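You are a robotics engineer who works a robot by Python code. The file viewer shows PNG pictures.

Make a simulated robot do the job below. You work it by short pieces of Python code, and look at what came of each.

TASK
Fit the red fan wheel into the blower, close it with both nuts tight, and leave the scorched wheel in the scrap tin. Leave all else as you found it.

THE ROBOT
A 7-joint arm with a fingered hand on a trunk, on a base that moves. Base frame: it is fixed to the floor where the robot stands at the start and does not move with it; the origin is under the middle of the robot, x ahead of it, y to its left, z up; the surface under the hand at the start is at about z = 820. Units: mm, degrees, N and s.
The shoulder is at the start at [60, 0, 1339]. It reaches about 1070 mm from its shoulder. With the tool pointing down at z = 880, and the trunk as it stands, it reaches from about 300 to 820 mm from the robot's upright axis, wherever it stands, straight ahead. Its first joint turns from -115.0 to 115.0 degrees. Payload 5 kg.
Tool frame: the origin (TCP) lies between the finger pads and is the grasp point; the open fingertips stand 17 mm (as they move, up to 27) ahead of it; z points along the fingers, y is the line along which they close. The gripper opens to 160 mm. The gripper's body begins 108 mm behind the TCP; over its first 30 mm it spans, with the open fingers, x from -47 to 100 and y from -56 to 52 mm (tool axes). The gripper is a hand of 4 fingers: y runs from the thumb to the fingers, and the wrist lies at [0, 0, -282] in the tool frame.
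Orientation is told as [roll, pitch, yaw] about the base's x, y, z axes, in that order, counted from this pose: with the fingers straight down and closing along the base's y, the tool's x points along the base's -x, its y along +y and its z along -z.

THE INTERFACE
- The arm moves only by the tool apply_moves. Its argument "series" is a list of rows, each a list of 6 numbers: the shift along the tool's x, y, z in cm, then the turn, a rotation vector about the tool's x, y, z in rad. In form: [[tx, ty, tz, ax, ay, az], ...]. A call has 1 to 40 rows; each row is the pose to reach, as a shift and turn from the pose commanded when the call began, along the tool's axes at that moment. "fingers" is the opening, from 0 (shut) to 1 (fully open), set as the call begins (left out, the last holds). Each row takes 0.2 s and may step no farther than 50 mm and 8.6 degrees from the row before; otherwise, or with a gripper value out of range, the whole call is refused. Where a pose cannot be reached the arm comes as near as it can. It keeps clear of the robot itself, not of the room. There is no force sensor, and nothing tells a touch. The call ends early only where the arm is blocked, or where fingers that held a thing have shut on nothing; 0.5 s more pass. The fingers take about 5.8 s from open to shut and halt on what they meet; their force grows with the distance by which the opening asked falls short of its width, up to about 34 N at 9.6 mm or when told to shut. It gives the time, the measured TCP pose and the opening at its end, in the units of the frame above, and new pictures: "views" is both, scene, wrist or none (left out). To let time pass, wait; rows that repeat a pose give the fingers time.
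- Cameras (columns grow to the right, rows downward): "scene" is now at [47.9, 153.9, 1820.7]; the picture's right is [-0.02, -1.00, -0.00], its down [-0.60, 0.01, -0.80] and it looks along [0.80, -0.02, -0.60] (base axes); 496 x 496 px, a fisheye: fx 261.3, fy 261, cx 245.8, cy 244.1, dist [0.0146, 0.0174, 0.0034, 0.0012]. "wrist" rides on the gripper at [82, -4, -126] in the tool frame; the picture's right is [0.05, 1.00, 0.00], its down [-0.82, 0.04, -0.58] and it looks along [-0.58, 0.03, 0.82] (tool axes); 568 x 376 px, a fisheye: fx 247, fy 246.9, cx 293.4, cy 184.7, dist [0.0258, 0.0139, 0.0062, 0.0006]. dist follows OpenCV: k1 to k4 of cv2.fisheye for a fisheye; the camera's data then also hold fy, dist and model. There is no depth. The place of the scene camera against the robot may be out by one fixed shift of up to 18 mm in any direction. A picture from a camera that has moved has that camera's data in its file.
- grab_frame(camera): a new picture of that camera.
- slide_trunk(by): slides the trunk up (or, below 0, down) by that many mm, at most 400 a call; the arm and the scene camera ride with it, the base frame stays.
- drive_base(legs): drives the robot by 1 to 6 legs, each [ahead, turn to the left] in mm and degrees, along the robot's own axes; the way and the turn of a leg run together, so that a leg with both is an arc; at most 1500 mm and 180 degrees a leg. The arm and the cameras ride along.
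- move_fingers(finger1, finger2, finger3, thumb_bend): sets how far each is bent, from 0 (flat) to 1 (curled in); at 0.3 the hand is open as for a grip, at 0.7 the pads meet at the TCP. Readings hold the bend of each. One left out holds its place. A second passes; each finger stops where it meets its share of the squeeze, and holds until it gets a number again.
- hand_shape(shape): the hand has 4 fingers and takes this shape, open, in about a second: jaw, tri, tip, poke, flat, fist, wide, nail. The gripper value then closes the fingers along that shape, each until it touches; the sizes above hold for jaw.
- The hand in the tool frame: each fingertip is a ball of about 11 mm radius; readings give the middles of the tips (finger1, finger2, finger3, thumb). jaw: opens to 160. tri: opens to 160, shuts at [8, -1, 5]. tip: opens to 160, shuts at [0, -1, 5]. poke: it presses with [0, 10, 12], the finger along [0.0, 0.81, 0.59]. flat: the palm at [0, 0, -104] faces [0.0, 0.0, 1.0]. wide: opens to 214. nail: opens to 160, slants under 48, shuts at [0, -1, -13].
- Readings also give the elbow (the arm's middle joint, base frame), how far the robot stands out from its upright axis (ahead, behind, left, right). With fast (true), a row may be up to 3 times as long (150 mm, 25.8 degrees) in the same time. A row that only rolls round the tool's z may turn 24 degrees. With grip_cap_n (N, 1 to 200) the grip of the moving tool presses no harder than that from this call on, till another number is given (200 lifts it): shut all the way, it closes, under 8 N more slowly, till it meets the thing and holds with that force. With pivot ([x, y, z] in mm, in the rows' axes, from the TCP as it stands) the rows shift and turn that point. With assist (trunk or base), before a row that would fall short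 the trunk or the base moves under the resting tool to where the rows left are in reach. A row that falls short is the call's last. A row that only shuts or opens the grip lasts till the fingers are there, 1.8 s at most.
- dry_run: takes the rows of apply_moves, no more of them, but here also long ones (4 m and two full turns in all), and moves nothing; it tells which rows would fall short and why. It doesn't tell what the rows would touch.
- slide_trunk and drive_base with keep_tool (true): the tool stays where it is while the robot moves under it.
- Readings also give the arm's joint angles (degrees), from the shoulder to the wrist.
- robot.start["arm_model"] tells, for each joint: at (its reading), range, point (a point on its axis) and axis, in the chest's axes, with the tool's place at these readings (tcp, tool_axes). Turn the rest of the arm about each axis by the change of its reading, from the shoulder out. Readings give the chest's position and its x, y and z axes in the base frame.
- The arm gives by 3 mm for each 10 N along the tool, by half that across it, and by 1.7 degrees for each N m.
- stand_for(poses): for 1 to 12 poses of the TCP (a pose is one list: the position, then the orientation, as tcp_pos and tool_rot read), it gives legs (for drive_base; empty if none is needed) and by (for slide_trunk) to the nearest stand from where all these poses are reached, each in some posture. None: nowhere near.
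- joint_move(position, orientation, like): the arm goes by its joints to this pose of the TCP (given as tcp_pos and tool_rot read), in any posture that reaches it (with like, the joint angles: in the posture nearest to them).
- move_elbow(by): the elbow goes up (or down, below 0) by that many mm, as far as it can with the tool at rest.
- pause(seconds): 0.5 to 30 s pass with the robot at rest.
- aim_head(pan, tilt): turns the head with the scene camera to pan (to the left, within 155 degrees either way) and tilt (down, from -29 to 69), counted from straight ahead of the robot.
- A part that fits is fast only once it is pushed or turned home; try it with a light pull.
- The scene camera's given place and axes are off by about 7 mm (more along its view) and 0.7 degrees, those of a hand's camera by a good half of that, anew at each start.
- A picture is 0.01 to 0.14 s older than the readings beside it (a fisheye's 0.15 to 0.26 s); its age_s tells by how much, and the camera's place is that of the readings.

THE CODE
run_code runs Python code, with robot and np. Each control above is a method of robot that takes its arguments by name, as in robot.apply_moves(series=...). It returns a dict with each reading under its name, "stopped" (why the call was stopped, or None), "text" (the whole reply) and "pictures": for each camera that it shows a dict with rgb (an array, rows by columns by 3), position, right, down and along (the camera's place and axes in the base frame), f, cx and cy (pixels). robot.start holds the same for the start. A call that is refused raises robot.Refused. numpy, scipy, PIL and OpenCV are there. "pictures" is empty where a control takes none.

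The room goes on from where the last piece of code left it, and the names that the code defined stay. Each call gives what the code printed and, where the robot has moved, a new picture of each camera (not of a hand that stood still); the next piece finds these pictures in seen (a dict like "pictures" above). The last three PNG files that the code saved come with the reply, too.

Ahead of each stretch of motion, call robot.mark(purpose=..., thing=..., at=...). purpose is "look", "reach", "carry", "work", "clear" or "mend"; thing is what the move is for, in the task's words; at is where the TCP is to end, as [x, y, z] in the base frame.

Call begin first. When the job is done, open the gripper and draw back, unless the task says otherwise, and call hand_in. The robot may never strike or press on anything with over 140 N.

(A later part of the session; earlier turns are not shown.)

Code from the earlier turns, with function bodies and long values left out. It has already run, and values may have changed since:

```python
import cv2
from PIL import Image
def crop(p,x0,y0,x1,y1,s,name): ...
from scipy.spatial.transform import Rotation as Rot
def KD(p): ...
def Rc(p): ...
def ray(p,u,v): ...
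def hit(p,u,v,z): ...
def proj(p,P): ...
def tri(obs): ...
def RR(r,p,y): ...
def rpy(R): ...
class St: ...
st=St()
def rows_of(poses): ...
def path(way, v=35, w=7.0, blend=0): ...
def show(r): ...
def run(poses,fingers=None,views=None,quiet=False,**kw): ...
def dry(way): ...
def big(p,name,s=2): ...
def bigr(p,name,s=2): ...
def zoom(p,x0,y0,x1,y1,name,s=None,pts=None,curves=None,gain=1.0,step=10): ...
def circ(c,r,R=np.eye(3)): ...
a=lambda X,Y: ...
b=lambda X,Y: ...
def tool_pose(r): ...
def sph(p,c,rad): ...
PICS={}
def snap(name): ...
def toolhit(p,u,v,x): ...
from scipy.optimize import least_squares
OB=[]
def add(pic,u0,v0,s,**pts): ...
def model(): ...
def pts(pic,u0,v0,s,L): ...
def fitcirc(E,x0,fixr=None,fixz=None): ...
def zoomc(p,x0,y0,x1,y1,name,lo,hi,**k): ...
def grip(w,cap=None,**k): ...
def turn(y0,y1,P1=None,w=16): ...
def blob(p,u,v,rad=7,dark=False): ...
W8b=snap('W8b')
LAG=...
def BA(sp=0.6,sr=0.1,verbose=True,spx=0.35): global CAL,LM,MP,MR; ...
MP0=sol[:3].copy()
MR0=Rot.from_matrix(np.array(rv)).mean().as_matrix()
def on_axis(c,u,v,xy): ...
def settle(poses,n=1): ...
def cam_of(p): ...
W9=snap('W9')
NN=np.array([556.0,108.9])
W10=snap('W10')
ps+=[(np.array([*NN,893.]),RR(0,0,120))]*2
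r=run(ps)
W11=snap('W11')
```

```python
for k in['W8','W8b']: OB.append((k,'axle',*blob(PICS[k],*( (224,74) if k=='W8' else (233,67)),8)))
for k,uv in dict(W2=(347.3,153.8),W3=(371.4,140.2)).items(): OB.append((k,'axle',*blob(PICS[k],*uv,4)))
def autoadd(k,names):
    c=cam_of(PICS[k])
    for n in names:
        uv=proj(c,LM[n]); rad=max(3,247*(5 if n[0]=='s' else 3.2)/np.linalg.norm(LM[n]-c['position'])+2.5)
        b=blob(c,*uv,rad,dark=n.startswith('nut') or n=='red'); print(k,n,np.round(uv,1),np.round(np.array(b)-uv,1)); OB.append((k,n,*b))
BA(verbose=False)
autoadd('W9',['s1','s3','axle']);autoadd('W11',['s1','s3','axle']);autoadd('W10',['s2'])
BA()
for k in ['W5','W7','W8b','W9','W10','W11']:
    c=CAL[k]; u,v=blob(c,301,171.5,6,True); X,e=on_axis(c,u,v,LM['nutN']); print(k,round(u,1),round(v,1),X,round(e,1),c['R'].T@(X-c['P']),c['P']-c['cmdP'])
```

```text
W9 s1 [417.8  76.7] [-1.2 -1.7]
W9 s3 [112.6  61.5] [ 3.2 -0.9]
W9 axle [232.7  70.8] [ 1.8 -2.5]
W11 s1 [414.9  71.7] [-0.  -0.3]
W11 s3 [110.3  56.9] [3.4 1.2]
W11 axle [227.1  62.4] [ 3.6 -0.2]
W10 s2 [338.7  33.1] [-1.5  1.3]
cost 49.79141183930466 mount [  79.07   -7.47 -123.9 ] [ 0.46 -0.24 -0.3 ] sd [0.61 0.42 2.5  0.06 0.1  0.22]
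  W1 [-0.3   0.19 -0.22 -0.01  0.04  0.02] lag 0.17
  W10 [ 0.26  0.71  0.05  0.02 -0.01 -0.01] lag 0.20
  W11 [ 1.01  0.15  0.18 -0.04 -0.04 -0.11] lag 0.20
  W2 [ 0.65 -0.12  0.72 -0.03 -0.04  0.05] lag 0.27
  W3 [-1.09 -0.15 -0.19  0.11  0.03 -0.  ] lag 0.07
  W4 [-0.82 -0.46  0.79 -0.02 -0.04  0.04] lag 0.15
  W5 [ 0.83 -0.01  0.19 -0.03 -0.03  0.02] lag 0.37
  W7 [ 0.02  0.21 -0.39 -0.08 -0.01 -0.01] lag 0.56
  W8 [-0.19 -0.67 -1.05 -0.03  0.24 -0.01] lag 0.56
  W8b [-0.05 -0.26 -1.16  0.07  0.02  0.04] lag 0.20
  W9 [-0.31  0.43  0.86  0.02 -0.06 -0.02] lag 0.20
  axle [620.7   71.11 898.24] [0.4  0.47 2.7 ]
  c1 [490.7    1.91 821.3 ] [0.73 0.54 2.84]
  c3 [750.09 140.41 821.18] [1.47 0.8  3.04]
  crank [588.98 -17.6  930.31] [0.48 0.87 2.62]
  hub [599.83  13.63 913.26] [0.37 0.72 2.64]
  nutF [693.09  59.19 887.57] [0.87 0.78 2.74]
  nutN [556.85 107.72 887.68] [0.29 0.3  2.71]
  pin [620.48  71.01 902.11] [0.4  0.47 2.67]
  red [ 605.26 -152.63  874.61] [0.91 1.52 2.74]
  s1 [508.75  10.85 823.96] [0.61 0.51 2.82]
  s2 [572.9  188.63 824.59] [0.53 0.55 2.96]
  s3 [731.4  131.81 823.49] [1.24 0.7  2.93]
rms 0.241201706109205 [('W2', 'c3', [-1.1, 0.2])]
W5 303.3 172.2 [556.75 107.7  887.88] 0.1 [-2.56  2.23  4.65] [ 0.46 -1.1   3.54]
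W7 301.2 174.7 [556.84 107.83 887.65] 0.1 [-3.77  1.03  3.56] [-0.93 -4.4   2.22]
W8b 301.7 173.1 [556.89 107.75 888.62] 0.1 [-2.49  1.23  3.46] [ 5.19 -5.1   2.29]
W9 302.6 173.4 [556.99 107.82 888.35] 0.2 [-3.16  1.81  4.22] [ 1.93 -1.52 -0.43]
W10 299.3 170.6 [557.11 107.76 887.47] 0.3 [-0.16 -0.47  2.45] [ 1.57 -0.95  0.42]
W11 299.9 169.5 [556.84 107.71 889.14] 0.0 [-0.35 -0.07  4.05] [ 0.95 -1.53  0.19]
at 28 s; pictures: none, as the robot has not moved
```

```python
import inspect
MG=np.array([81.73,-4.81,-126.2])
def BA(sp=0.6,sr=0.1,verbose=True,spx=0.35):
    global MP,MR,LM,CAL
    pics=sorted({o[0] for o in OB}); names=sorted({o[1] for o in OB if sum(q[1]==o[1] for q in OB)>1})
    obs=[o for o in OB if o[1] in names]
    X0=[tri([(PICS[o[0]],o[2],o[3]) for o in obs if o[1]==n])[0] for n in names]
    idx={k:[i for i,o in enumerate(obs) if o[0]==k] for k in pics}; ni=np.array([names.index(o[1]) for o in obs]); UV=np.array([o[2:] for o in obs])
    base={k:(Rc(PICS[k])@MR0.T) for k in pics}
    lag=np.array([LAG.get(k,[0]*6) for k in pics],float)
    def cams(x):
        mp=MP0+x[:3]; mr=Rot.from_rotvec(np.radians(x[3:6])).as_matrix()@MR0; C={}
        E=x[6:6+7*len(pics)].reshape(-1,7); E=E[:,:6]-(E[:,6:]+.2)*lag; dR=Rot.from_rotvec(np.radians(E[:,3:])).as_matrix()
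        for i,k in enumerate(pics):
            p=PICS[k]; R=base[k]; P=p['position']-R@MG+E[i,:3]; R=dR[i]@R
            c=dict(p); M=R@mr; c.update(position=P+R@mp,right=M[:,0],down=M[:,1],along=M[:,2],P=P,R=R); C[k]=c
        return mp,mr,C
    n0=6+7*len(pics)
    def res(x):
        mp,mr,C=cams(x); X=x[n0:].reshape(-1,3); r=np.zeros((len(obs),2))
        for k in pics:
            if idx[k]: r[idx[k]]=(proj(C[k],X[ni[idx[k]]])-UV[idx[k]])/spx
        return np.r_[np.ravel(r),x[:3]/[2.5,2.5,.3],x[3:6]/.35,x[6:n0]/np.tile([sp]*3+[sr]*3+[.25],len(pics))]
    s=least_squares(res,np.r_[np.zeros(n0),np.ravel(X0)],loss='soft_l1',f_scale=2,max_nfev=40)
    MP,MR,CAL=cams(s.x); LM=dict(zip(names,s.x[n0:].reshape(-1,3)))
    if verbose:
        print('cost',s.cost,'mount',MP,s.x[3:6])
        for i,n in enumerate(names): print(' ',n,LM[n])
    rr=s.fun[:2*len(obs)].reshape(-1,2)*spx
    print('rms',np.sqrt((rr**2).mean()),[(o[0],o[1],e.round(1).tolist()) for o,e in zip(obs,rr) if np.abs(e).max()>.9])
def cam_of(p):
    R=Rc(p)@MR0.T; P=p['position']-R@MG
    c=dict(p); M=R@MR; c.update(position=P+R@MP,right=M[:,0],down=M[:,1],along=M[:,2],P=P,R=R); return c
def unscrew(xy,z,y0,y1,name):
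    yn=rpy(st.R)[2]
    r=run([(st.P,st.R)]+turn(yn,y0,[*xy,z],w=21),fingers=40/160,quiet=True)
    if r['stopped']: return
    r=grip(17,25,quiet=True)
    if r['stopped']: return
    r=run(turn(y0,y1,[*xy,z+1],w=19)+[(np.array([*xy,z+4.]),RR(0,0,y1))]*2)
    return snap(name)
W12=unscrew(NN,889.5,-86,126,'W12')
autoadd('W12',['s1','s3','axle']);BA()
def nutz(ks,n='nutN'):
  for k in ks:
    c=CAL[k]; u,v=blob(c,301,171,6,True); X,e=on_axis(c,u,v,LM[n]); print(k,round(u,1),round(v,1),X,round(e,1),c['R'].T@(X-c['P']),c['P']-c['cmdP'])
nutz(['W5','W9','W11','W12'])
```

```text
t 36.0 tcp [555.5, 106.6, 890.9] rot [0.3, 0.1, 126.1] w 23.3 stopped None
  q [23.7, 68.1, 44.4, 105.6, -87.4, 49.6, -163.6] elbow [407.7, -120.5, 1455.4] tips [[30.2, 94.7, 4.1], [-0.2, 20.8, 6.0], [-30.2, 95.4, 4.2], [-0.7, -22.9, 4.3]]
W12 s1 [418.6  86.5] [-0.7 -0.9]
W12 s3 [114.7  38.3] [ 3.6 -0.7]
W12 axle [243.7  57.8] [ 2.8 -1. ]
cost 52.02566940518874 mount [  79.08   -7.5  -124.  ] [ 0.47 -0.22 -0.28]
  axle [620.69  71.01 895.86]
  c1 [490.52   1.78 818.81]
  c3 [750.31 140.36 818.58]
  crank [588.93 -17.76 927.97]
  hub [599.8   13.47 910.89]
  nutF [693.16  59.05 885.14]
  nutN [556.79 107.67 885.29]
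  pin [620.48  70.91 899.73]
  red [ 605.19 -152.97  872.19]
  s1 [508.61  10.7  821.46]
  s2 [572.87 188.68 822.12]
  s3 [731.54 131.72 820.86]
rms 0.23797299426539903 [('W2', 'c3', [-1.1, 0.2])]
W5 303.3 172.2 [556.69 107.65 885.51] 0.1 [-2.61  2.15  4.72] [ 0.47 -1.1   1.24]
W9 302.6 173.4 [556.94 107.78 885.92] 0.2 [-3.18  1.73  4.27] [ 1.83 -1.62 -2.81]
W11 299.9 169.5 [556.78 107.66 886.73] 0.0 [-0.37 -0.15  4.09] [ 0.84 -1.63 -2.18]
W12 300.0 171.2 [556.97 107.83 886.97] 0.2 [-1.45  0.    3.91] [ 1.84 -2.22 -2.62]
at 36 s; pictures: scene, wrist
```

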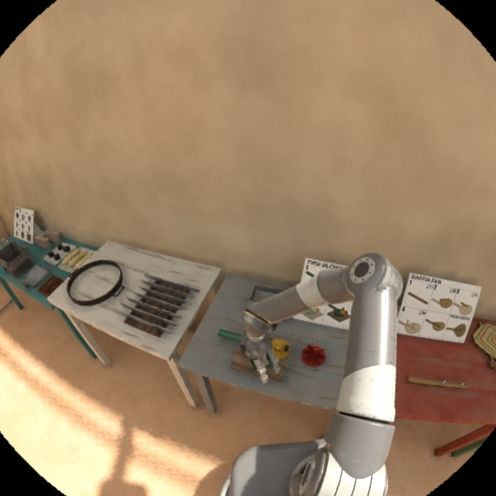

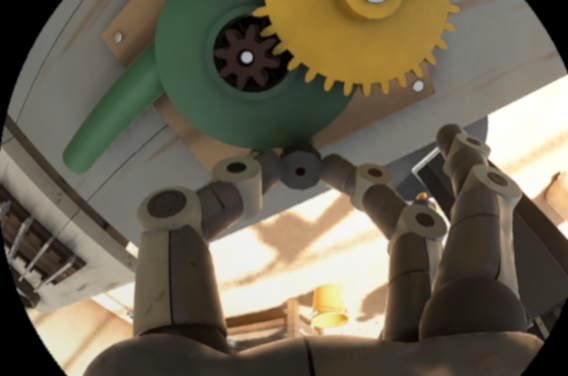

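```python
NN=np.array([555.9,108.7])
W13=unscrew(NN,889.5,-86,126,'W13')
autoadd('W13',['s1','s3','axle']);BA(verbose=False)
nutz(['W5','W9','W11','W12','W13'])
```

```text
t 44.8 tcp [555.8, 108.0, 890.2] rot [0.4, -0.1, 126.2] w 25.6 stopped None
  q [23.5, 68.1, 44.1, 105.5, -87.0, 49.5, -163.7] elbow [409.1, -122.5, 1456.3] tips [[30.8, 93.7, 4.2], [-0.3, 21.9, 5.9], [-30.6, 94.7, 5.3], [0.0, -22.8, 2.7]]
W13 s1 [418.3  85.6] [ 0.3 -1.2]
W13 s3 [115.8  37.8] [0.7 1.1]
W13 axle [244.9  57.2] [-0.1 -0.4]
rms 0.2413287901661157 [('W2', 'c3', [-1.0, 0.2])]
W5 303.3 172.2 [556.71 107.62 885.36] 0.1 [-2.64  2.14  4.8 ] [ 0.49 -1.1   1.16]
W9 302.6 173.4 [556.94 107.74 885.82] 0.2 [-3.19  1.72  4.3 ] [ 1.82 -1.67 -2.87]
W11 299.9 169.5 [556.77 107.62 886.62] 0.0 [-0.38 -0.16  4.13] [ 0.83 -1.68 -2.24]
W12 300.0 171.2 [556.97 107.79 886.88] 0.2 [-1.45 -0.01  3.93] [ 1.83 -2.26 -2.68]
W13 300.2 172.2 [556.8  107.64 887.41] 0.0 [-1.13  0.09  2.21] [ 1.64 -1.92 -3.88]
at 45 s; pictures: scene, wrist
```

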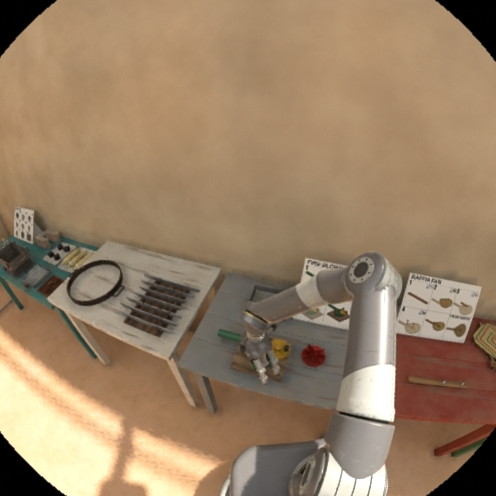

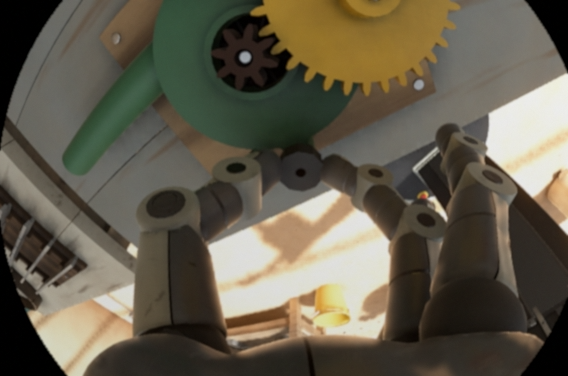

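```python
W14=unscrew(NN,890,-86,126,'W14')
autoadd('W14',['s1','s3','axle']);BA(verbose=False)
nutz(['W5','W12','W13','W14'])
```

```text
t 53.4 tcp [554.8, 107.9, 893.9] rot [0.1, 0.2, 126.3] w 26.6 stopped None
  q [23.9, 68.1, 44.7, 105.8, -87.9, 49.8, -163.4] elbow [408.4, -124.5, 1457.3] tips [[29.5, 102.5, 2.4], [0.4, 22.8, 4.9], [-30.4, 95.2, 4.6], [-0.4, -23.0, 3.3]]
W14 s1 [417.   83.3] [0.2 1.1]
W14 s3 [118.8  35.7] [1.3 2.2]
W14 axle [245.6  53.1] [0.9 2.9]
rms 0.24120686004100828 [('W2', 'c3', [-1.0, 0.2])]
W5 303.3 172.2 [556.65 107.68 885.22] 0.1 [-2.57  2.12  4.87] [ 0.46 -1.12  1.1 ]
W12 300.0 171.2 [556.9  107.84 886.8 ] 0.2 [-1.35 -0.03  3.96] [ 1.68 -2.15 -2.73]
W13 300.2 172.2 [556.72 107.67 887.33] 0.0 [-1.04  0.06  2.25] [ 1.49 -1.82 -3.92]
W14 299.9 169.9 [556.77 107.72 887.96] 0.0 [-1.12 -0.07  4.99] [ 1.48 -1.91 -1.05]
at 53 s; pictures: scene, wrist
```

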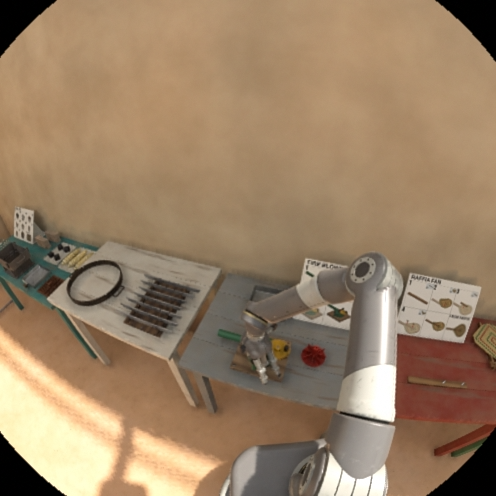

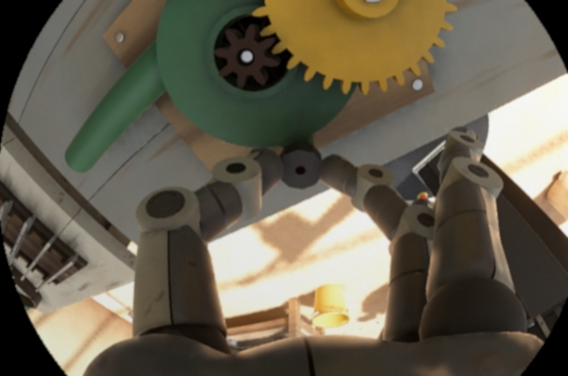

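```python
st.last=robot.pause(seconds=0.5); show(st.last); print(st.last['bend'])
W15=snap('W15')
autoadd('W15',['s1','s3','axle']);BA(verbose=False)
nutz(['W13','W14','W15'])
def side(ps,box,name,**k):
    ims=[]
    for q in ps: zoom(q,*box,'tmp.jpg',**k); ims.append(np.array(Image.open('tmp.jpg')))
    Image.fromarray(np.hstack(ims)).save(name)
side([W13,W14,W15],(255,125,345,205),'a.png',gain=2,s=6)
```

```text
t 53.9 tcp [554.8, 107.9, 893.9] rot [0.1, 0.1, 126.2] w 26.6 stopped None
  q [23.9, 68.1, 44.7, 105.8, -87.9, 49.8, -163.3] elbow [408.4, -124.5, 1457.3] tips [[29.5, 102.5, 2.4], [0.4, 22.8, 4.9], [-30.4, 95.2, 4.6], [-0.4, -23.0, 3.3]]
[0.19, 0.65, 0.27, 0.64]
W15 s1 [417.1  83.3] [0.2 1.4]
W15 s3 [118.9  36.1] [1.5 1.1]
W15 axle [245.4  53.6] [1.7 2.1]
rms 0.23737686766680796 [('W2', 'c3', [-1.0, 0.2])]
W13 300.2 172.2 [556.65 107.71 887.21] 0.0 [-0.98  0.02  2.31] [ 1.36 -1.76 -3.98]
W14 299.9 169.9 [556.7  107.76 887.85] 0.0 [-1.06 -0.11  5.05] [ 1.34 -1.85 -1.1 ]
W15 300.0 169.9 [556.78 107.83 887.98] 0.1 [-0.96 -0.08  4.97] [ 1.38 -1.68 -1.06]
tmp.jpg u=254.58+X/6, v=124.58+Y/6
tmp.jpg u=254.58+X/6, v=124.58+Y/6
tmp.jpg u=254.58+X/6, v=124.58+Y/6
at 54 s; pictures: scene, wrist, a.png
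```

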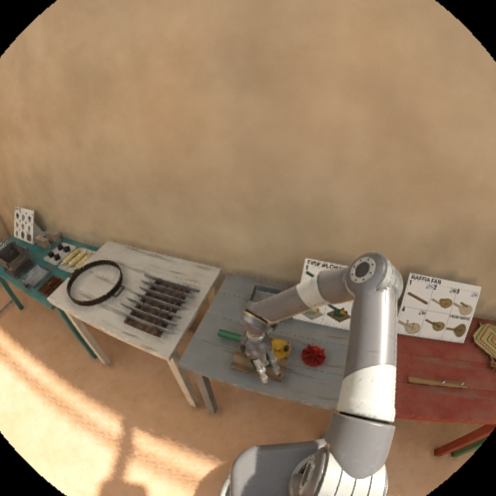

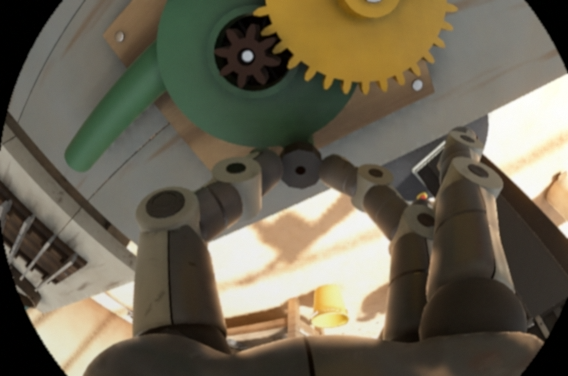

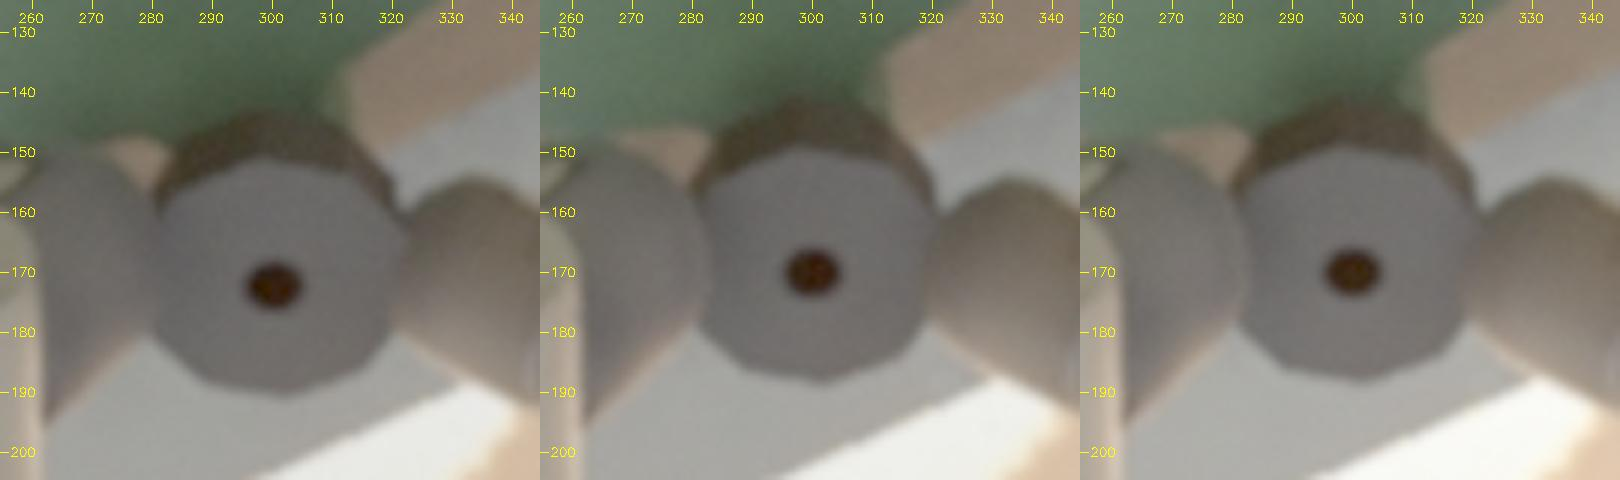

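```python
def unscrew(xy,z,y0,y1,name,wg=0):
    yn=rpy(st.R)[2]
    r=run([(st.P,st.R)]+turn(yn,y0,[*xy,z],w=21),fingers=40/160,quiet=True)
    if r['stopped']: return
    r=grip(wg,25,quiet=True); print(r['grip_width'],r['bend'])
    if r['stopped']: return
    r=run(turn(y0,y1,[*xy,z+1],w=19)+[(np.array([*xy,z+3.8]),RR(0,0,y1))]*2); print(r['bend'])
    return snap(name)
W16=unscrew(NN,890,-86,126,'W16')
autoadd('W16',['s1','s3','axle']);BA(verbose=False)
nutz(['W5','W13','W15','W16'])
```

```text
25.5 [0.15, 0.65, 0.14, 0.64]
t 62.7 tcp [554.9, 108.3, 892.5] rot [0.0, 0.0, 126.3] w 24.7 stopped None
  q [23.9, 68.0, 44.6, 105.9, -87.5, 49.5, -163.5] elbow [406.0, -126.1, 1459.7] tips [[30.5, 95.0, 4.3], [0.3, 21.8, 6.2], [-30.3, 95.6, 4.0], [0.1, -22.4, 2.8]]
[0.26, 0.65, 0.27, 0.64]
W16 s1 [417.2  83.8] [ 1.  -0.1]
W16 s3 [118.   35.7] [1.7 0.7]
W16 axle [244.7  53.6] [2.2 0.5]
rms 0.2370270767620582 [('W2', 'c3', [-0.9, 0.2])]
W5 303.3 172.2 [556.53 107.7  885.02] 0.1 [-2.53  2.03  5.  ] [ 0.44 -1.14  1.02]
W13 300.2 172.2 [556.59 107.68 887.13] 0.0 [-0.96 -0.04  2.34] [ 1.24 -1.81 -4.03]
W15 300.0 169.9 [556.72 107.8  887.91] 0.1 [-0.94 -0.14  4.99] [ 1.26 -1.73 -1.1 ]
W16 300.3 169.8 [556.63 107.73 888.37] 0.0 [-0.12 -0.02  3.74] [ 0.8  -1.08 -1.69]
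at 63 s; pictures: scene, wrist
```

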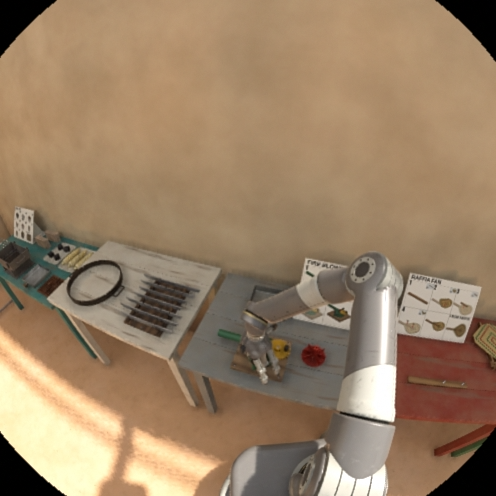

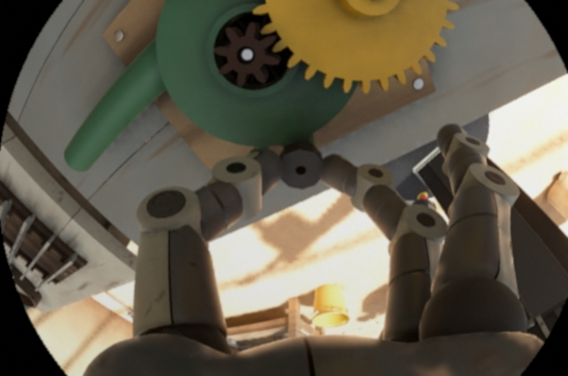

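```python
W17=unscrew(NN,890,-86,126,'W17')
autoadd('W17',['s1','s3','axle']);BA(verbose=False)
nutz(['W5','W15','W16','W17'])
```

```text
25.7 [0.12, 0.65, 0.11, 0.63]
t 71.9 tcp [554.9, 109.6, 893.3] rot [0.0, 0.1, 126.1] w 25.7 stopped None
  q [23.7, 67.8, 44.4, 106.0, -87.4, 49.3, -163.0] elbow [410.8, -123.7, 1458.6] tips [[29.7, 95.1, 5.6], [-0.4, 21.3, 5.7], [-30.3, 93.5, 5.4], [-1.0, -24.6, 2.8]]
[0.27, 0.65, 0.27, 0.63]
W17 s1 [417.8  83.4] [-0.5 -1.3]
W17 s3 [121.1  37.2] [-0.1 -1.5]
W17 axle [247.4  54.7] [-0.4 -2.4]
rms 0.23302770641886483 [('W2', 'c3', [-0.9, 0.2])]
W5 303.3 172.2 [556.57 107.66 884.98] 0.1 [-2.58  2.04  5.02] [ 0.46 -1.13  1.  ]
W15 300.0 169.9 [556.77 107.77 887.83] 0.1 [-1.   -0.13  5.02] [ 1.36 -1.8  -1.15]
W16 300.3 169.8 [556.69 107.7  888.3 ] 0.0 [-0.18 -0.01  3.77] [ 0.9  -1.15 -1.74]
W17 299.6 171.1 [557.1  108.06 893.01] 0.6 [ 0.56 -0.52  1.04] [ 0.45 -0.49  0.26]
at 72 s; pictures: scene, wrist
```

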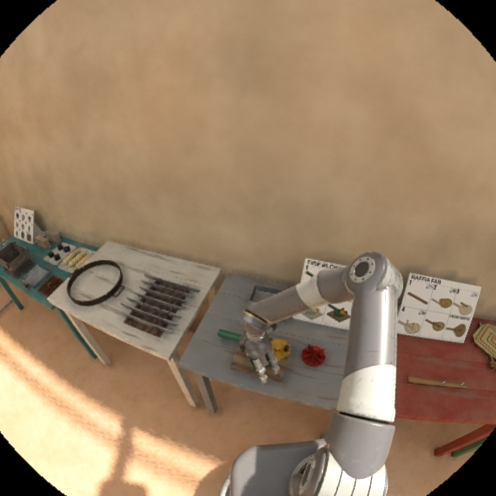

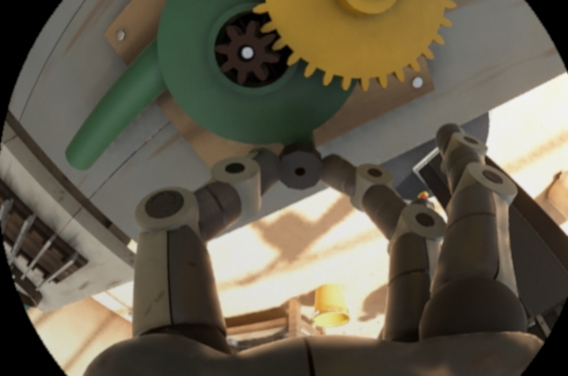

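```python
BA()
c=CAL['W1']
print('board bottom corner',on_axis(c,384.58+258/6,19.58+72/6,LM['c1']))
E=pts('W1',274.55,84.55,10,[(128,500),(180,320),(330,180),(530,128),(720,180),(860,330),(905,530),(160,650),(380,840)])+pts('W7',29.62,49.62,4,[(200,302),(290,365),(350,440),(375,500),(160,318)])
print('red base',fitcirc(E,[605,-153,810,50]))
for k,uvs in dict(W3=[(213,20),(215,120),(228,220),(246,312)],W7=[(300,12),(400,62),(530,165)],W2=[(546,60),(400,12)]).items():
    print(k,[hit(CAL[k],u,v,807).round(0).tolist() for u,v in uvs])
def ortho(c,x0,x1,y0,y1,z,s=2):
    xs=np.arange(x1,x0,-1/s); ys=np.arange(y1,y0,-1/s); X,Y=np.meshgrid(xs,ys,indexing='ij')
    uv=proj(c,np.stack([X,Y,X*0+z],-1)).astype(np.float32)
    im=cv2.remap(c['rgb'],uv[...,0],uv[...,1],cv2.INTER_CUBIC); im=(255*(im/255.)**(1/1.5)).astype(np.uint8)
    g=50 if s<3 else 10 if s>6 else 20
    for x in range(int(np.ceil(x0/g))*g,int(x1),g): cv2.putText(im,'-%d'%x,(0,int((x1-x)*s)+4),0,.4,(255,255,0),1)
    for y in range(int(np.ceil(y0/g))*g,int(y1),g): cv2.putText(im,'|%d'%y,(int((y1-y)*s)-1,12),0,.4,(255,255,0),1)
    return im
Image.fromarray(ortho(CAL['W2'],330,1000,-420,430,807,1.4)).save('a.png')
```

```text
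cost 68.38492394279146 mount [  79.3    -7.47 -124.  ] [ 0.51 -0.22 -0.24]
  axle [620.65  70.97 895.37]
  c1 [490.21   1.53 818.1 ]
  c3 [750.28 140.43 818.18]
  crank [588.85 -17.98 927.56]
  hub [599.74  13.3  910.41]
  nutF [693.2   59.02 884.69]
  nutN [556.66 107.67 884.75]
  pin [620.44  70.86 899.24]
  red [ 605.12 -153.54  871.68]
  s1 [508.35  10.42 820.72]
  s2 [572.76 188.84 821.43]
  s3 [731.28 131.8  820.49]
rms 0.23302770641886483 [('W2', 'c3', [-0.9, 0.2])]
board bottom corner (array([490.85,   1.42, 802.27]), np.float64(0.6504397377692649))
red base (array([ 604.05, -153.91,  802.28,   53.53]), array([-0.4,  0.3,  0.7,  0.9,  0.1, -1.3,  0.1, -0.5,  0.4,  1.4, -2.8,
       -0.3,  2.1, -2.4]))
W3 [[506.0, 209.0, 807.0], [464.0, 101.0, 807.0], [410.0, -52.0, 807.0], [303.0, -357.0, 807.0]]
W7 [[459.0, 103.0, 807.0], [490.0, 188.0, 807.0], [575.0, 407.0, 807.0]]
W2 [[580.0, 422.0, 807.0], [500.0, 176.0, 807.0]]
at 72 s; pictures: a.png
```

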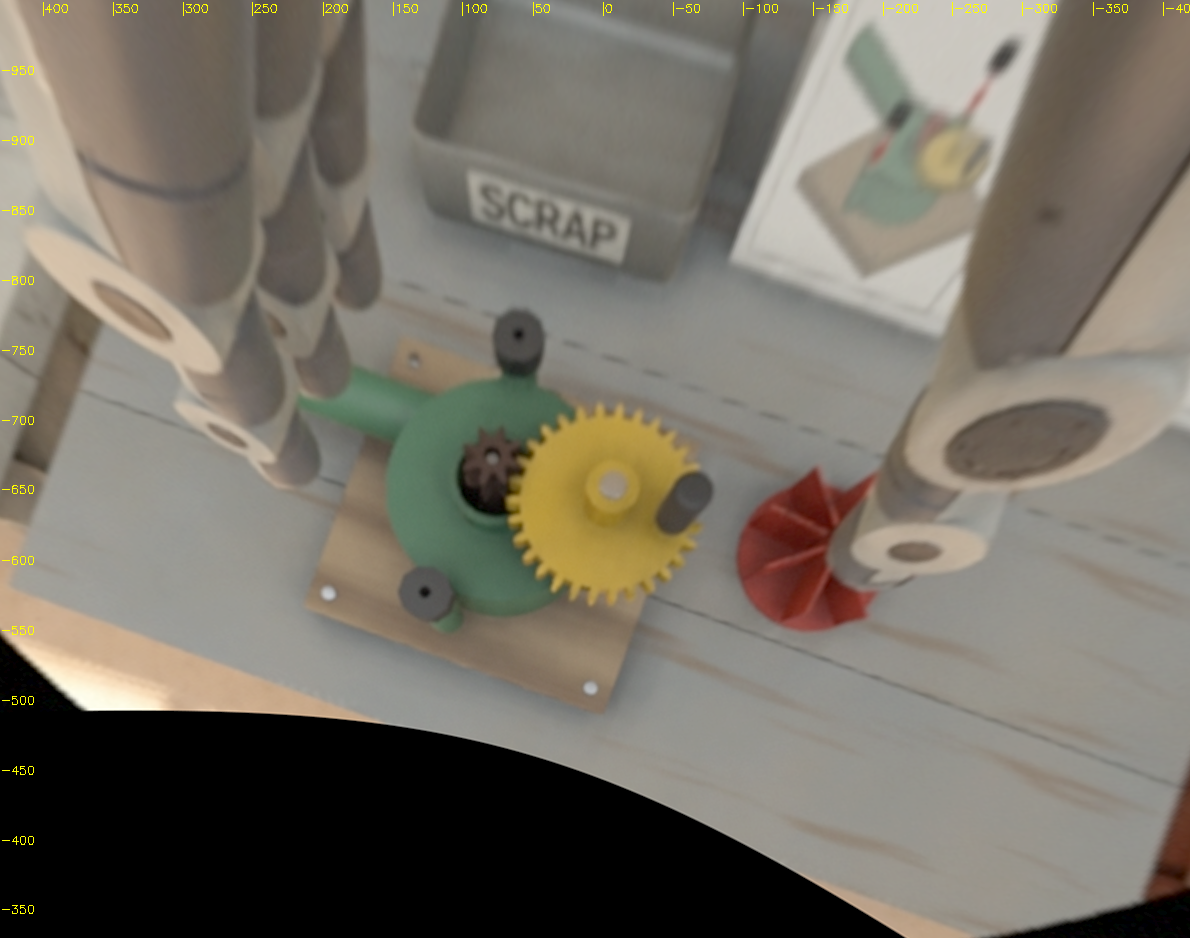

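```python
A_=np.array([588.,268])
robot.mark(purpose='carry',thing='near nut',at=[*A_,819])
ps=[(np.array([*NN,z]),st.R) for z in (897,904,912)]
def chain(ps,way,**k):
    P,R=st.P,st.R
    if ps: st.P,st.R=ps[-1]
    out=ps+path(way,**k); st.P,st.R=P,R; return out
ps=chain(ps,[([560,135,920],RR(0,0,118)),([584,245,890],RR(0,0,78)),([*A_,835],RR(0,0,70))],v=28,blend=.8)
r=run(settle(ps))
W18=snap('W18'); big(W18,'a.png')
```

```text
t 74.9 tcp [587.1, 270.1, 835.4] rot [0.0, -0.2, 70.1] w 25.7 stopped None
  q [2.6, 79.7, 43.4, 84.3, -83.9, 53.5, -105.2] elbow [448.1, 10.5, 1378.7] tips [[29.7, 95.1, 5.6], [-0.4, 21.3, 5.7], [-30.3, 93.5, 5.4], [-1.0, -24.6, 2.8]]
at 75 s; pictures: scene, wrist, a.png
```

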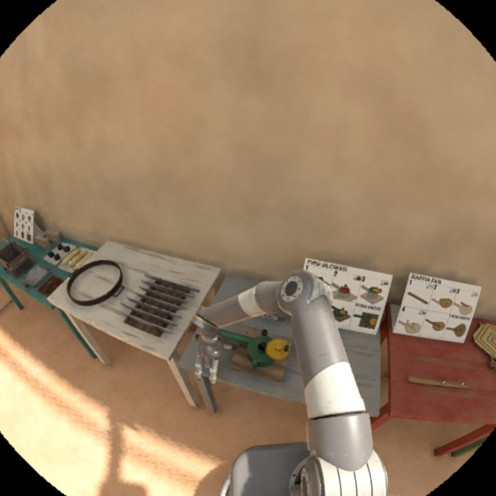

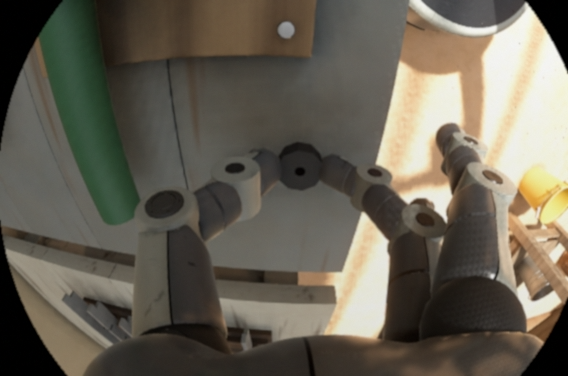

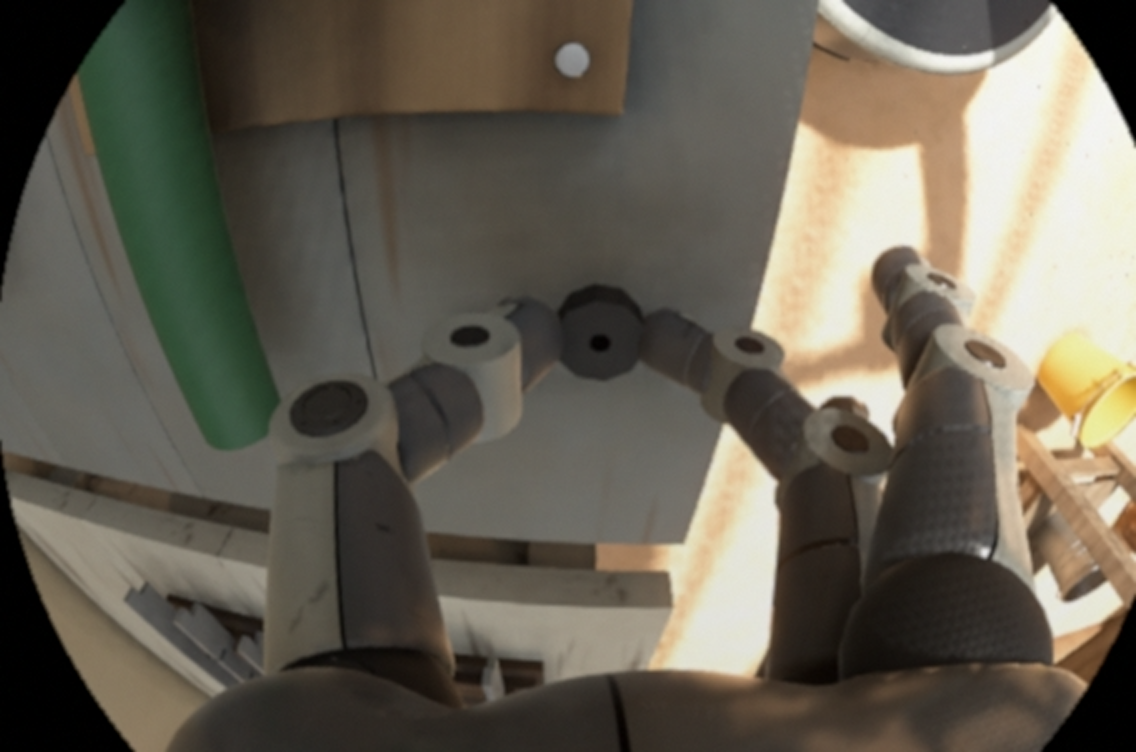

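```python
r=run([(np.array([*A_,z]),st.R) for z in (829,823,819.5,818,818)])
W19=snap('W19'); print(cam_of(W18)['P'],cam_of(W19)['P'],blob(W18,300,171,6,True),blob(W19,300,171,6,True))
autoadd('W18',['s2']);autoadd('W19',['s2'])
side([W18,W19],(225,105,385,235),'a.png',gain=2,s=4)
```

```text
t 76.0 tcp [586.2, 269.7, 819.7] rot [-0.1, -0.4, 70.0] w 25.8 stopped None
  q [2.2, 81.1, 42.6, 83.3, -84.3, 52.3, -104.8] elbow [447.7, 14.9, 1368.6] tips [[29.7, 95.1, 5.6], [-0.4, 21.3, 5.7], [-30.3, 93.5, 5.4], [-1.0, -24.6, 2.8]]
[587.67 269.34 834.86] [587.08 268.87 820.48] (np.float64(299.54318482576093), np.float64(171.10048522276136)) (np.float64(299.62853346218895), np.float64(171.2502053636144))
W18 s2 [284.5  26.8] [1.5 2.6]
W19 s2 [282.5  27.7] [2.  0.8]
tmp.jpg u=224.62+X/4, v=104.62+Y/4
tmp.jpg u=224.62+X/4, v=104.62+Y/4
at 76 s; pictures: scene, wrist, a.png
```

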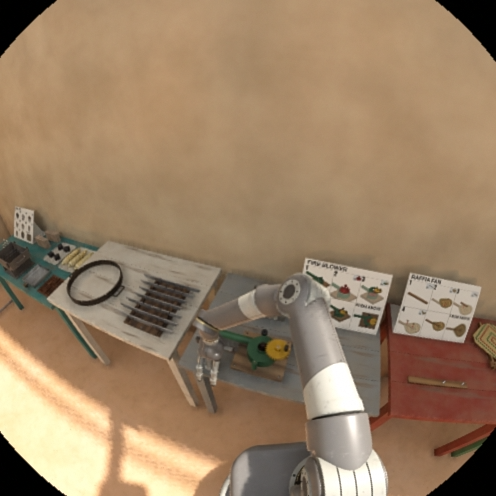

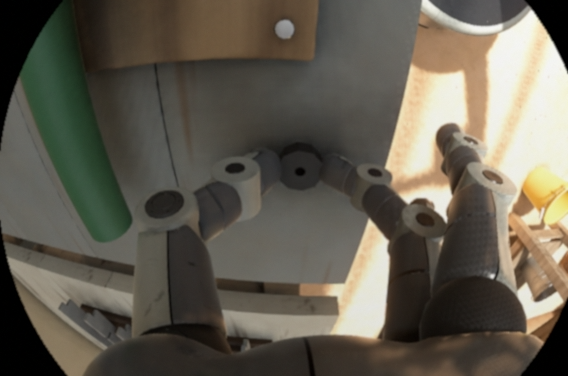

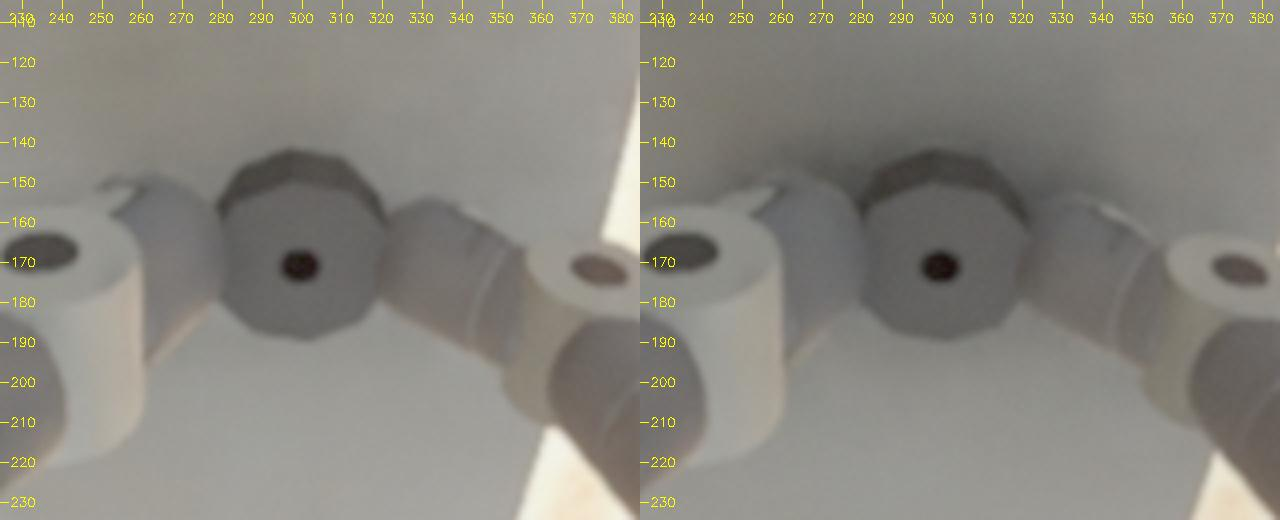

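```python
robot.mark(purpose='clear',thing='near nut',at=[*A_,850])
r=run([(np.array([*A_,820.3]),st.R)]*4,fingers=42/160,quiet=True)
W20=snap('W20'); print(r['grip_width'],blob(W20,300,170,6,True))
FN=np.array([692.3,60.0])
robot.mark(purpose='reach',thing='far nut of the blower',at=[*FN,889])
ps=[(np.array([*A_,z]),st.R) for z in (826,840)]
ps=chain(ps,[([598,250,915],RR(0,0,35)),([640,160,945],RR(0,0,-25)),([675,95,935],RR(0,0,-70))],v=30,w=8.4,blend=1.5)
r=run(settle(ps))
W21=snap('W21'); big(W21,'a.png')
```

```text
42.2 (np.float64(299.37220254304964), np.float64(169.9275374188661))
t 81.8 tcp [673.4, 97.3, 936.0] rot [0.0, 0.0, -70.1] w 42.3 stopped None
  q [16.1, 66.5, 38.1, 83.9, -64.8, 55.4, 5.5] elbow [420.1, -83.1, 1463.9] tips [[30.0, 124.8, -15.0], [-0.6, 31.0, 5.3], [-30.3, 124.6, -15.3], [0.0, -32.1, 3.9]]
at 82 s; pictures: scene, wrist, a.png
```

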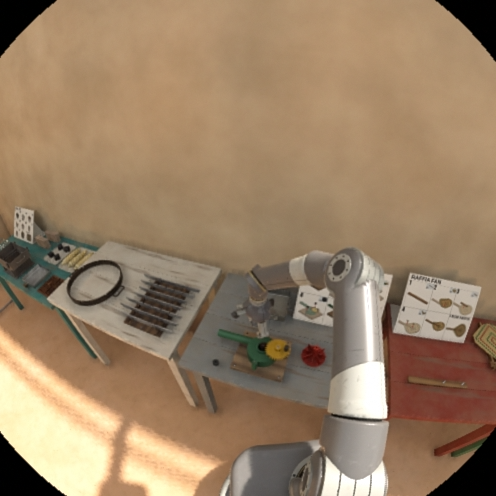

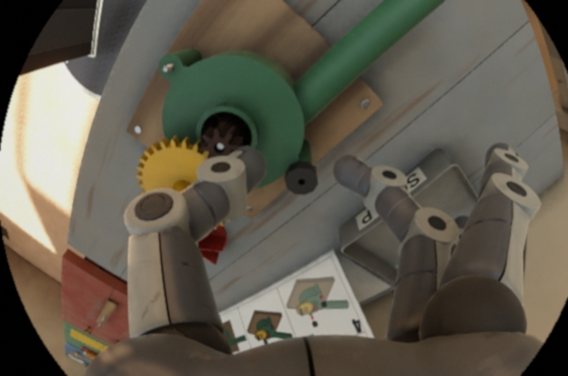

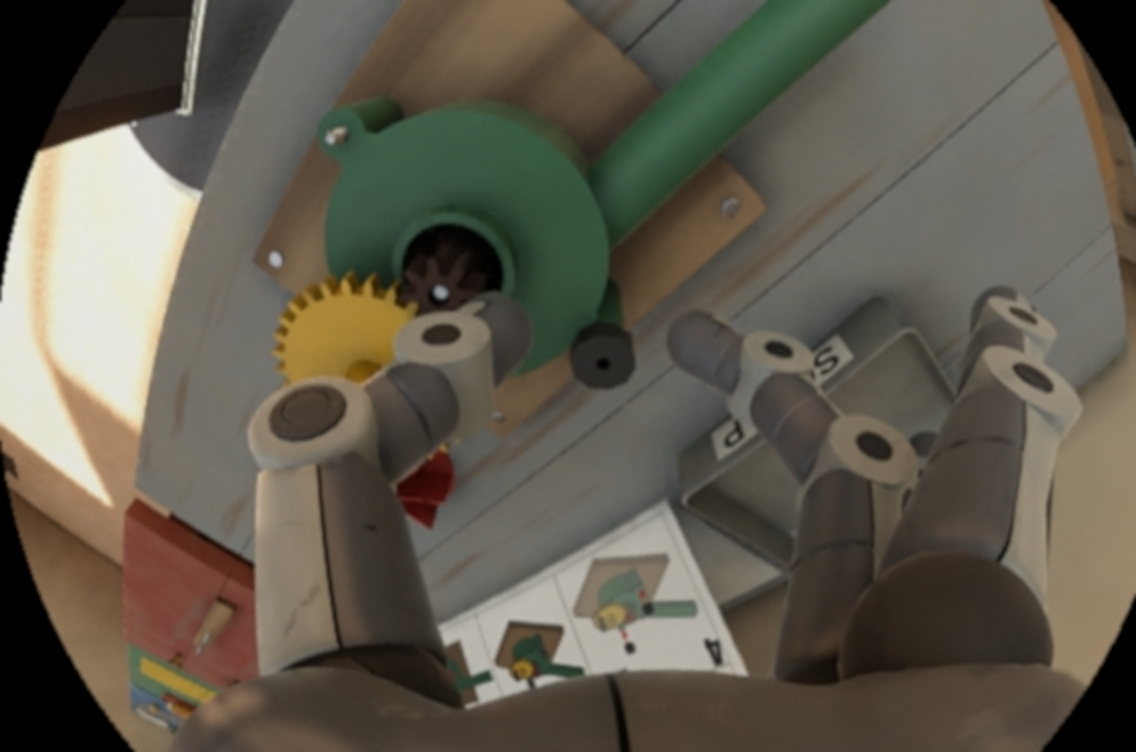

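```python
autoadd('W21',['s1','s3','axle','nutF'])
r=run(settle(path([([690,64,930],RR(0,0,-150)),([*FN,910],RR(0,0,-187))],w=8.4,blend=2)))
W22=snap('W22'); big(W22,'a.png')
zoom(W21,150,40,330,200,'b.png',gain=1.7)
```

```text
W21 s1 [137.9 129.3] [-0.6  0. ]
W21 s3 [364.3 102. ] [-0.3 -0.3]
W21 axle [220.5 144.8] [-0.6  0.8]
W21 nutF [301.5 180.2] [-0.4  1.3]
t 85.2 tcp [692.3, 60.7, 911.0] rot [-0.1, -0.1, 172.7] w 42.3 stopped None
  q [9.4, 65.9, 23.0, 79.1, -45.0, 48.5, 110.4] elbow [427.0, -44.0, 1463.3] tips [[30.0, 124.8, -15.0], [-0.6, 31.0, 5.3], [-30.3, 124.6, -15.3], [0.0, -32.1, 3.9]]
b.png u=149.58+X/6, v=39.58+Y/6
at 85 s; pictures: scene, wrist, a.png, b.png
```

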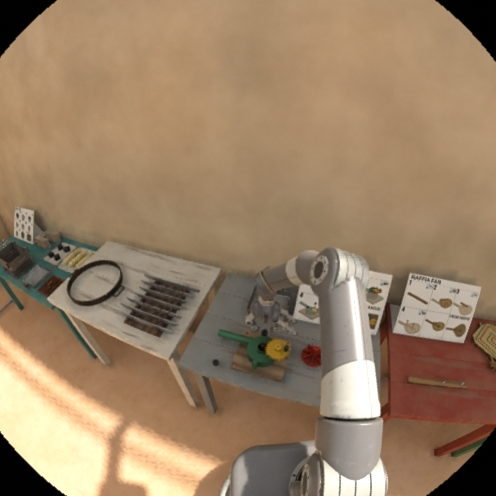

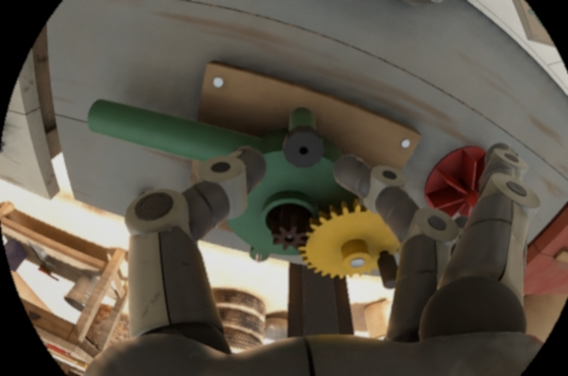

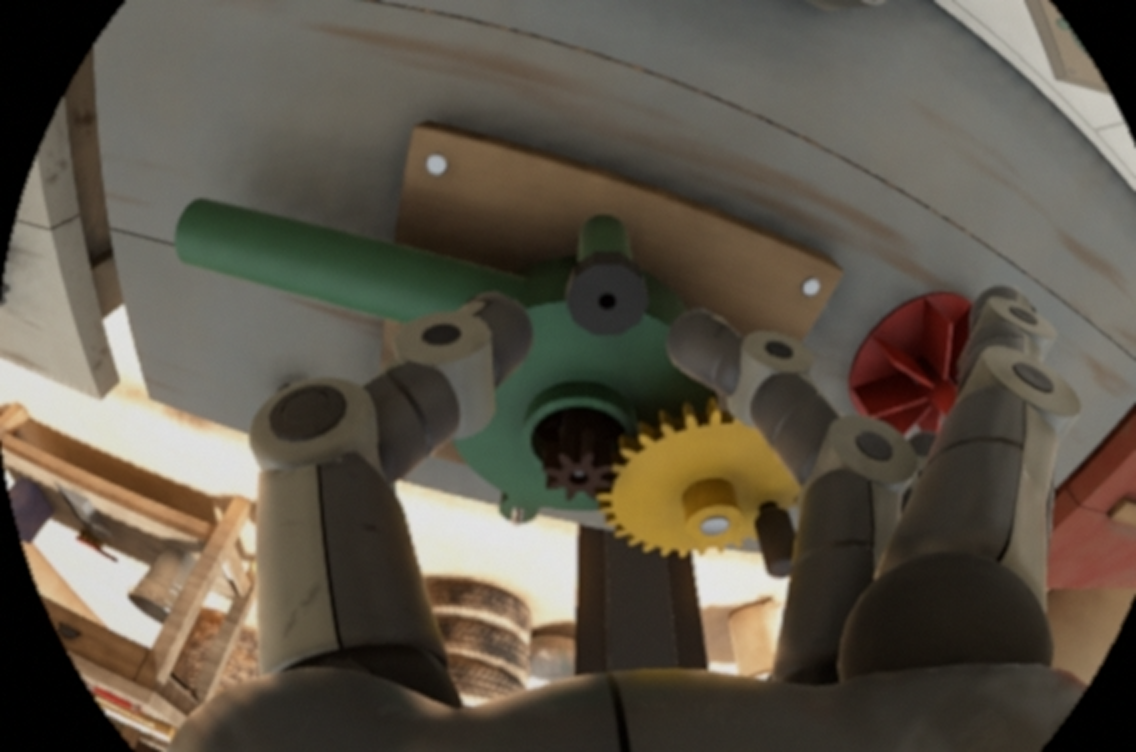

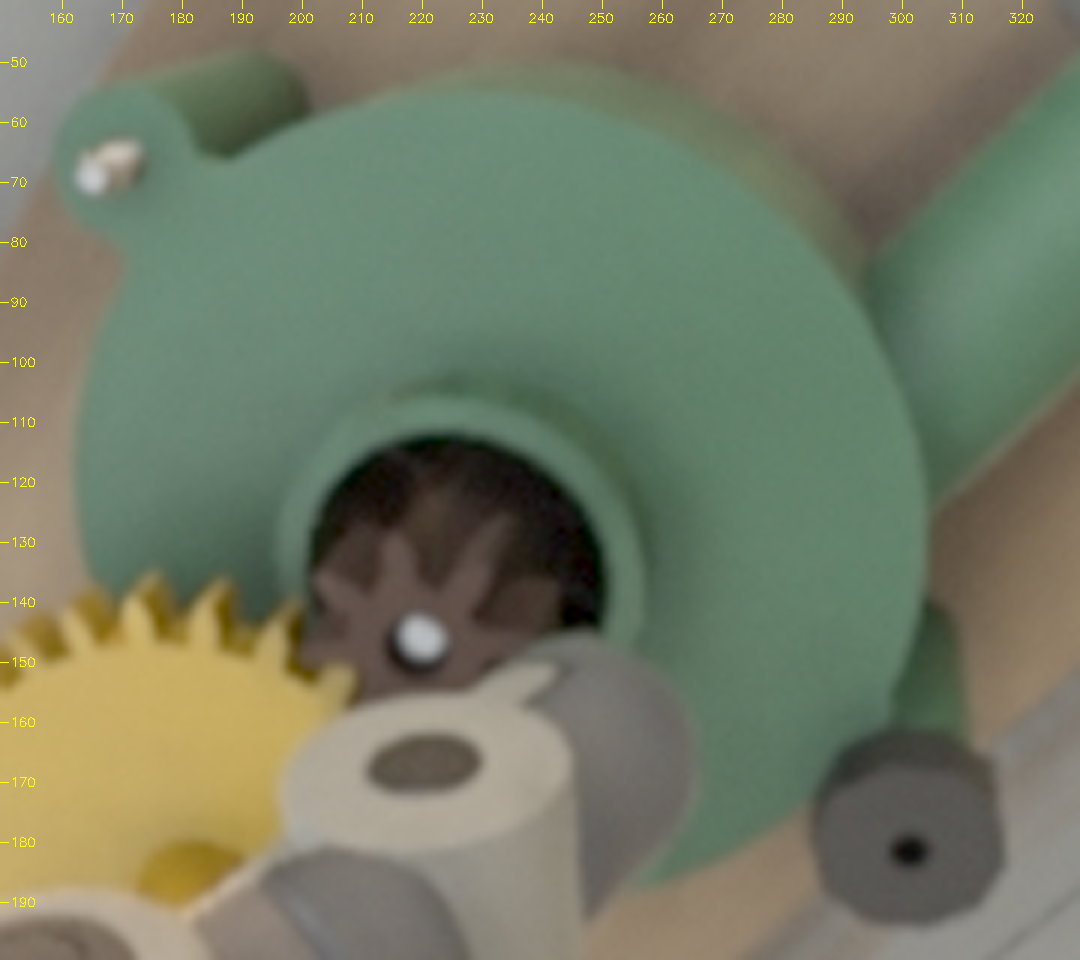

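```python
autoadd('W22',['s3','nutF'])
OB.append(('W22','s4',*blob(W22,405.5,143.5,7))); OB.append(('W22','hub',357,262)); OB.append(('W21','s4',248.7,208.3))
BA()
for k in ['W21','W22']:
    c=CAL[k]; print(k,c['P']-c['cmdP'],LM['nutF']-c['P']+c['cmdP'],rpy(c['R']))
c=CAL['W21']
print('stud top',on_axis(c,149.58+92/6,39.58+178/6,LM['nutN']),'base',on_axis(c,149.58+128/6,39.58+156/6,LM['nutN']))
zoom(W22,220,140,420,300,'a.png',gain=1.9)
```

```text
W22 s3 [216.   86.5] [ 1.8 -4.6]
W22 nutF [302.1 151.6] [ 1.1 -1.4]
cost 115.37515228490028 mount [  79.66   -7.57 -124.  ] [ 0.5  -0.24 -0.26]
  axle [620.78  70.82 894.92]
  c1 [490.01   1.34 817.71]
  c3 [751.18 140.67 817.01]
  crank [588.82 -18.29 927.26]
  hub [599.66  13.42 910.18]
  nutF [693.66  58.61 884.16]
  nutN [556.5  107.78 884.27]
  pin [620.56  70.75 898.77]
  red [ 605.09 -153.76  871.48]
  s1 [508.12  10.17 820.14]
  s2 [572.58 189.24 820.65]
  s3 [732.37 132.2  818.75]
  s4 [667.42 -47.47 820.03]
rms 0.2560975500054657 [('W2', 'c3', [-1.0, 0.2]), ('W8', 's3', [1.0, 0.2]), ('W8b', 's3', [0.9, 0.3])]
W21 [ 0.9   0.2  -0.09] [692.76  58.41 884.25] [  0.04  -0.04 -70.12]
W22 [0.37 0.64 2.  ] [693.29  57.97 882.16] [ -0.09  -0.12 174.43]
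stud top (array([556.59, 107.66, 874.31]), np.float64(0.1526671518875248)) base (array([556.02, 108.48, 862.77]), np.float64(0.846038356641892))
a.png u=219.60+X/5, v=139.60+Y/5
at 85 s; pictures: a.png
```

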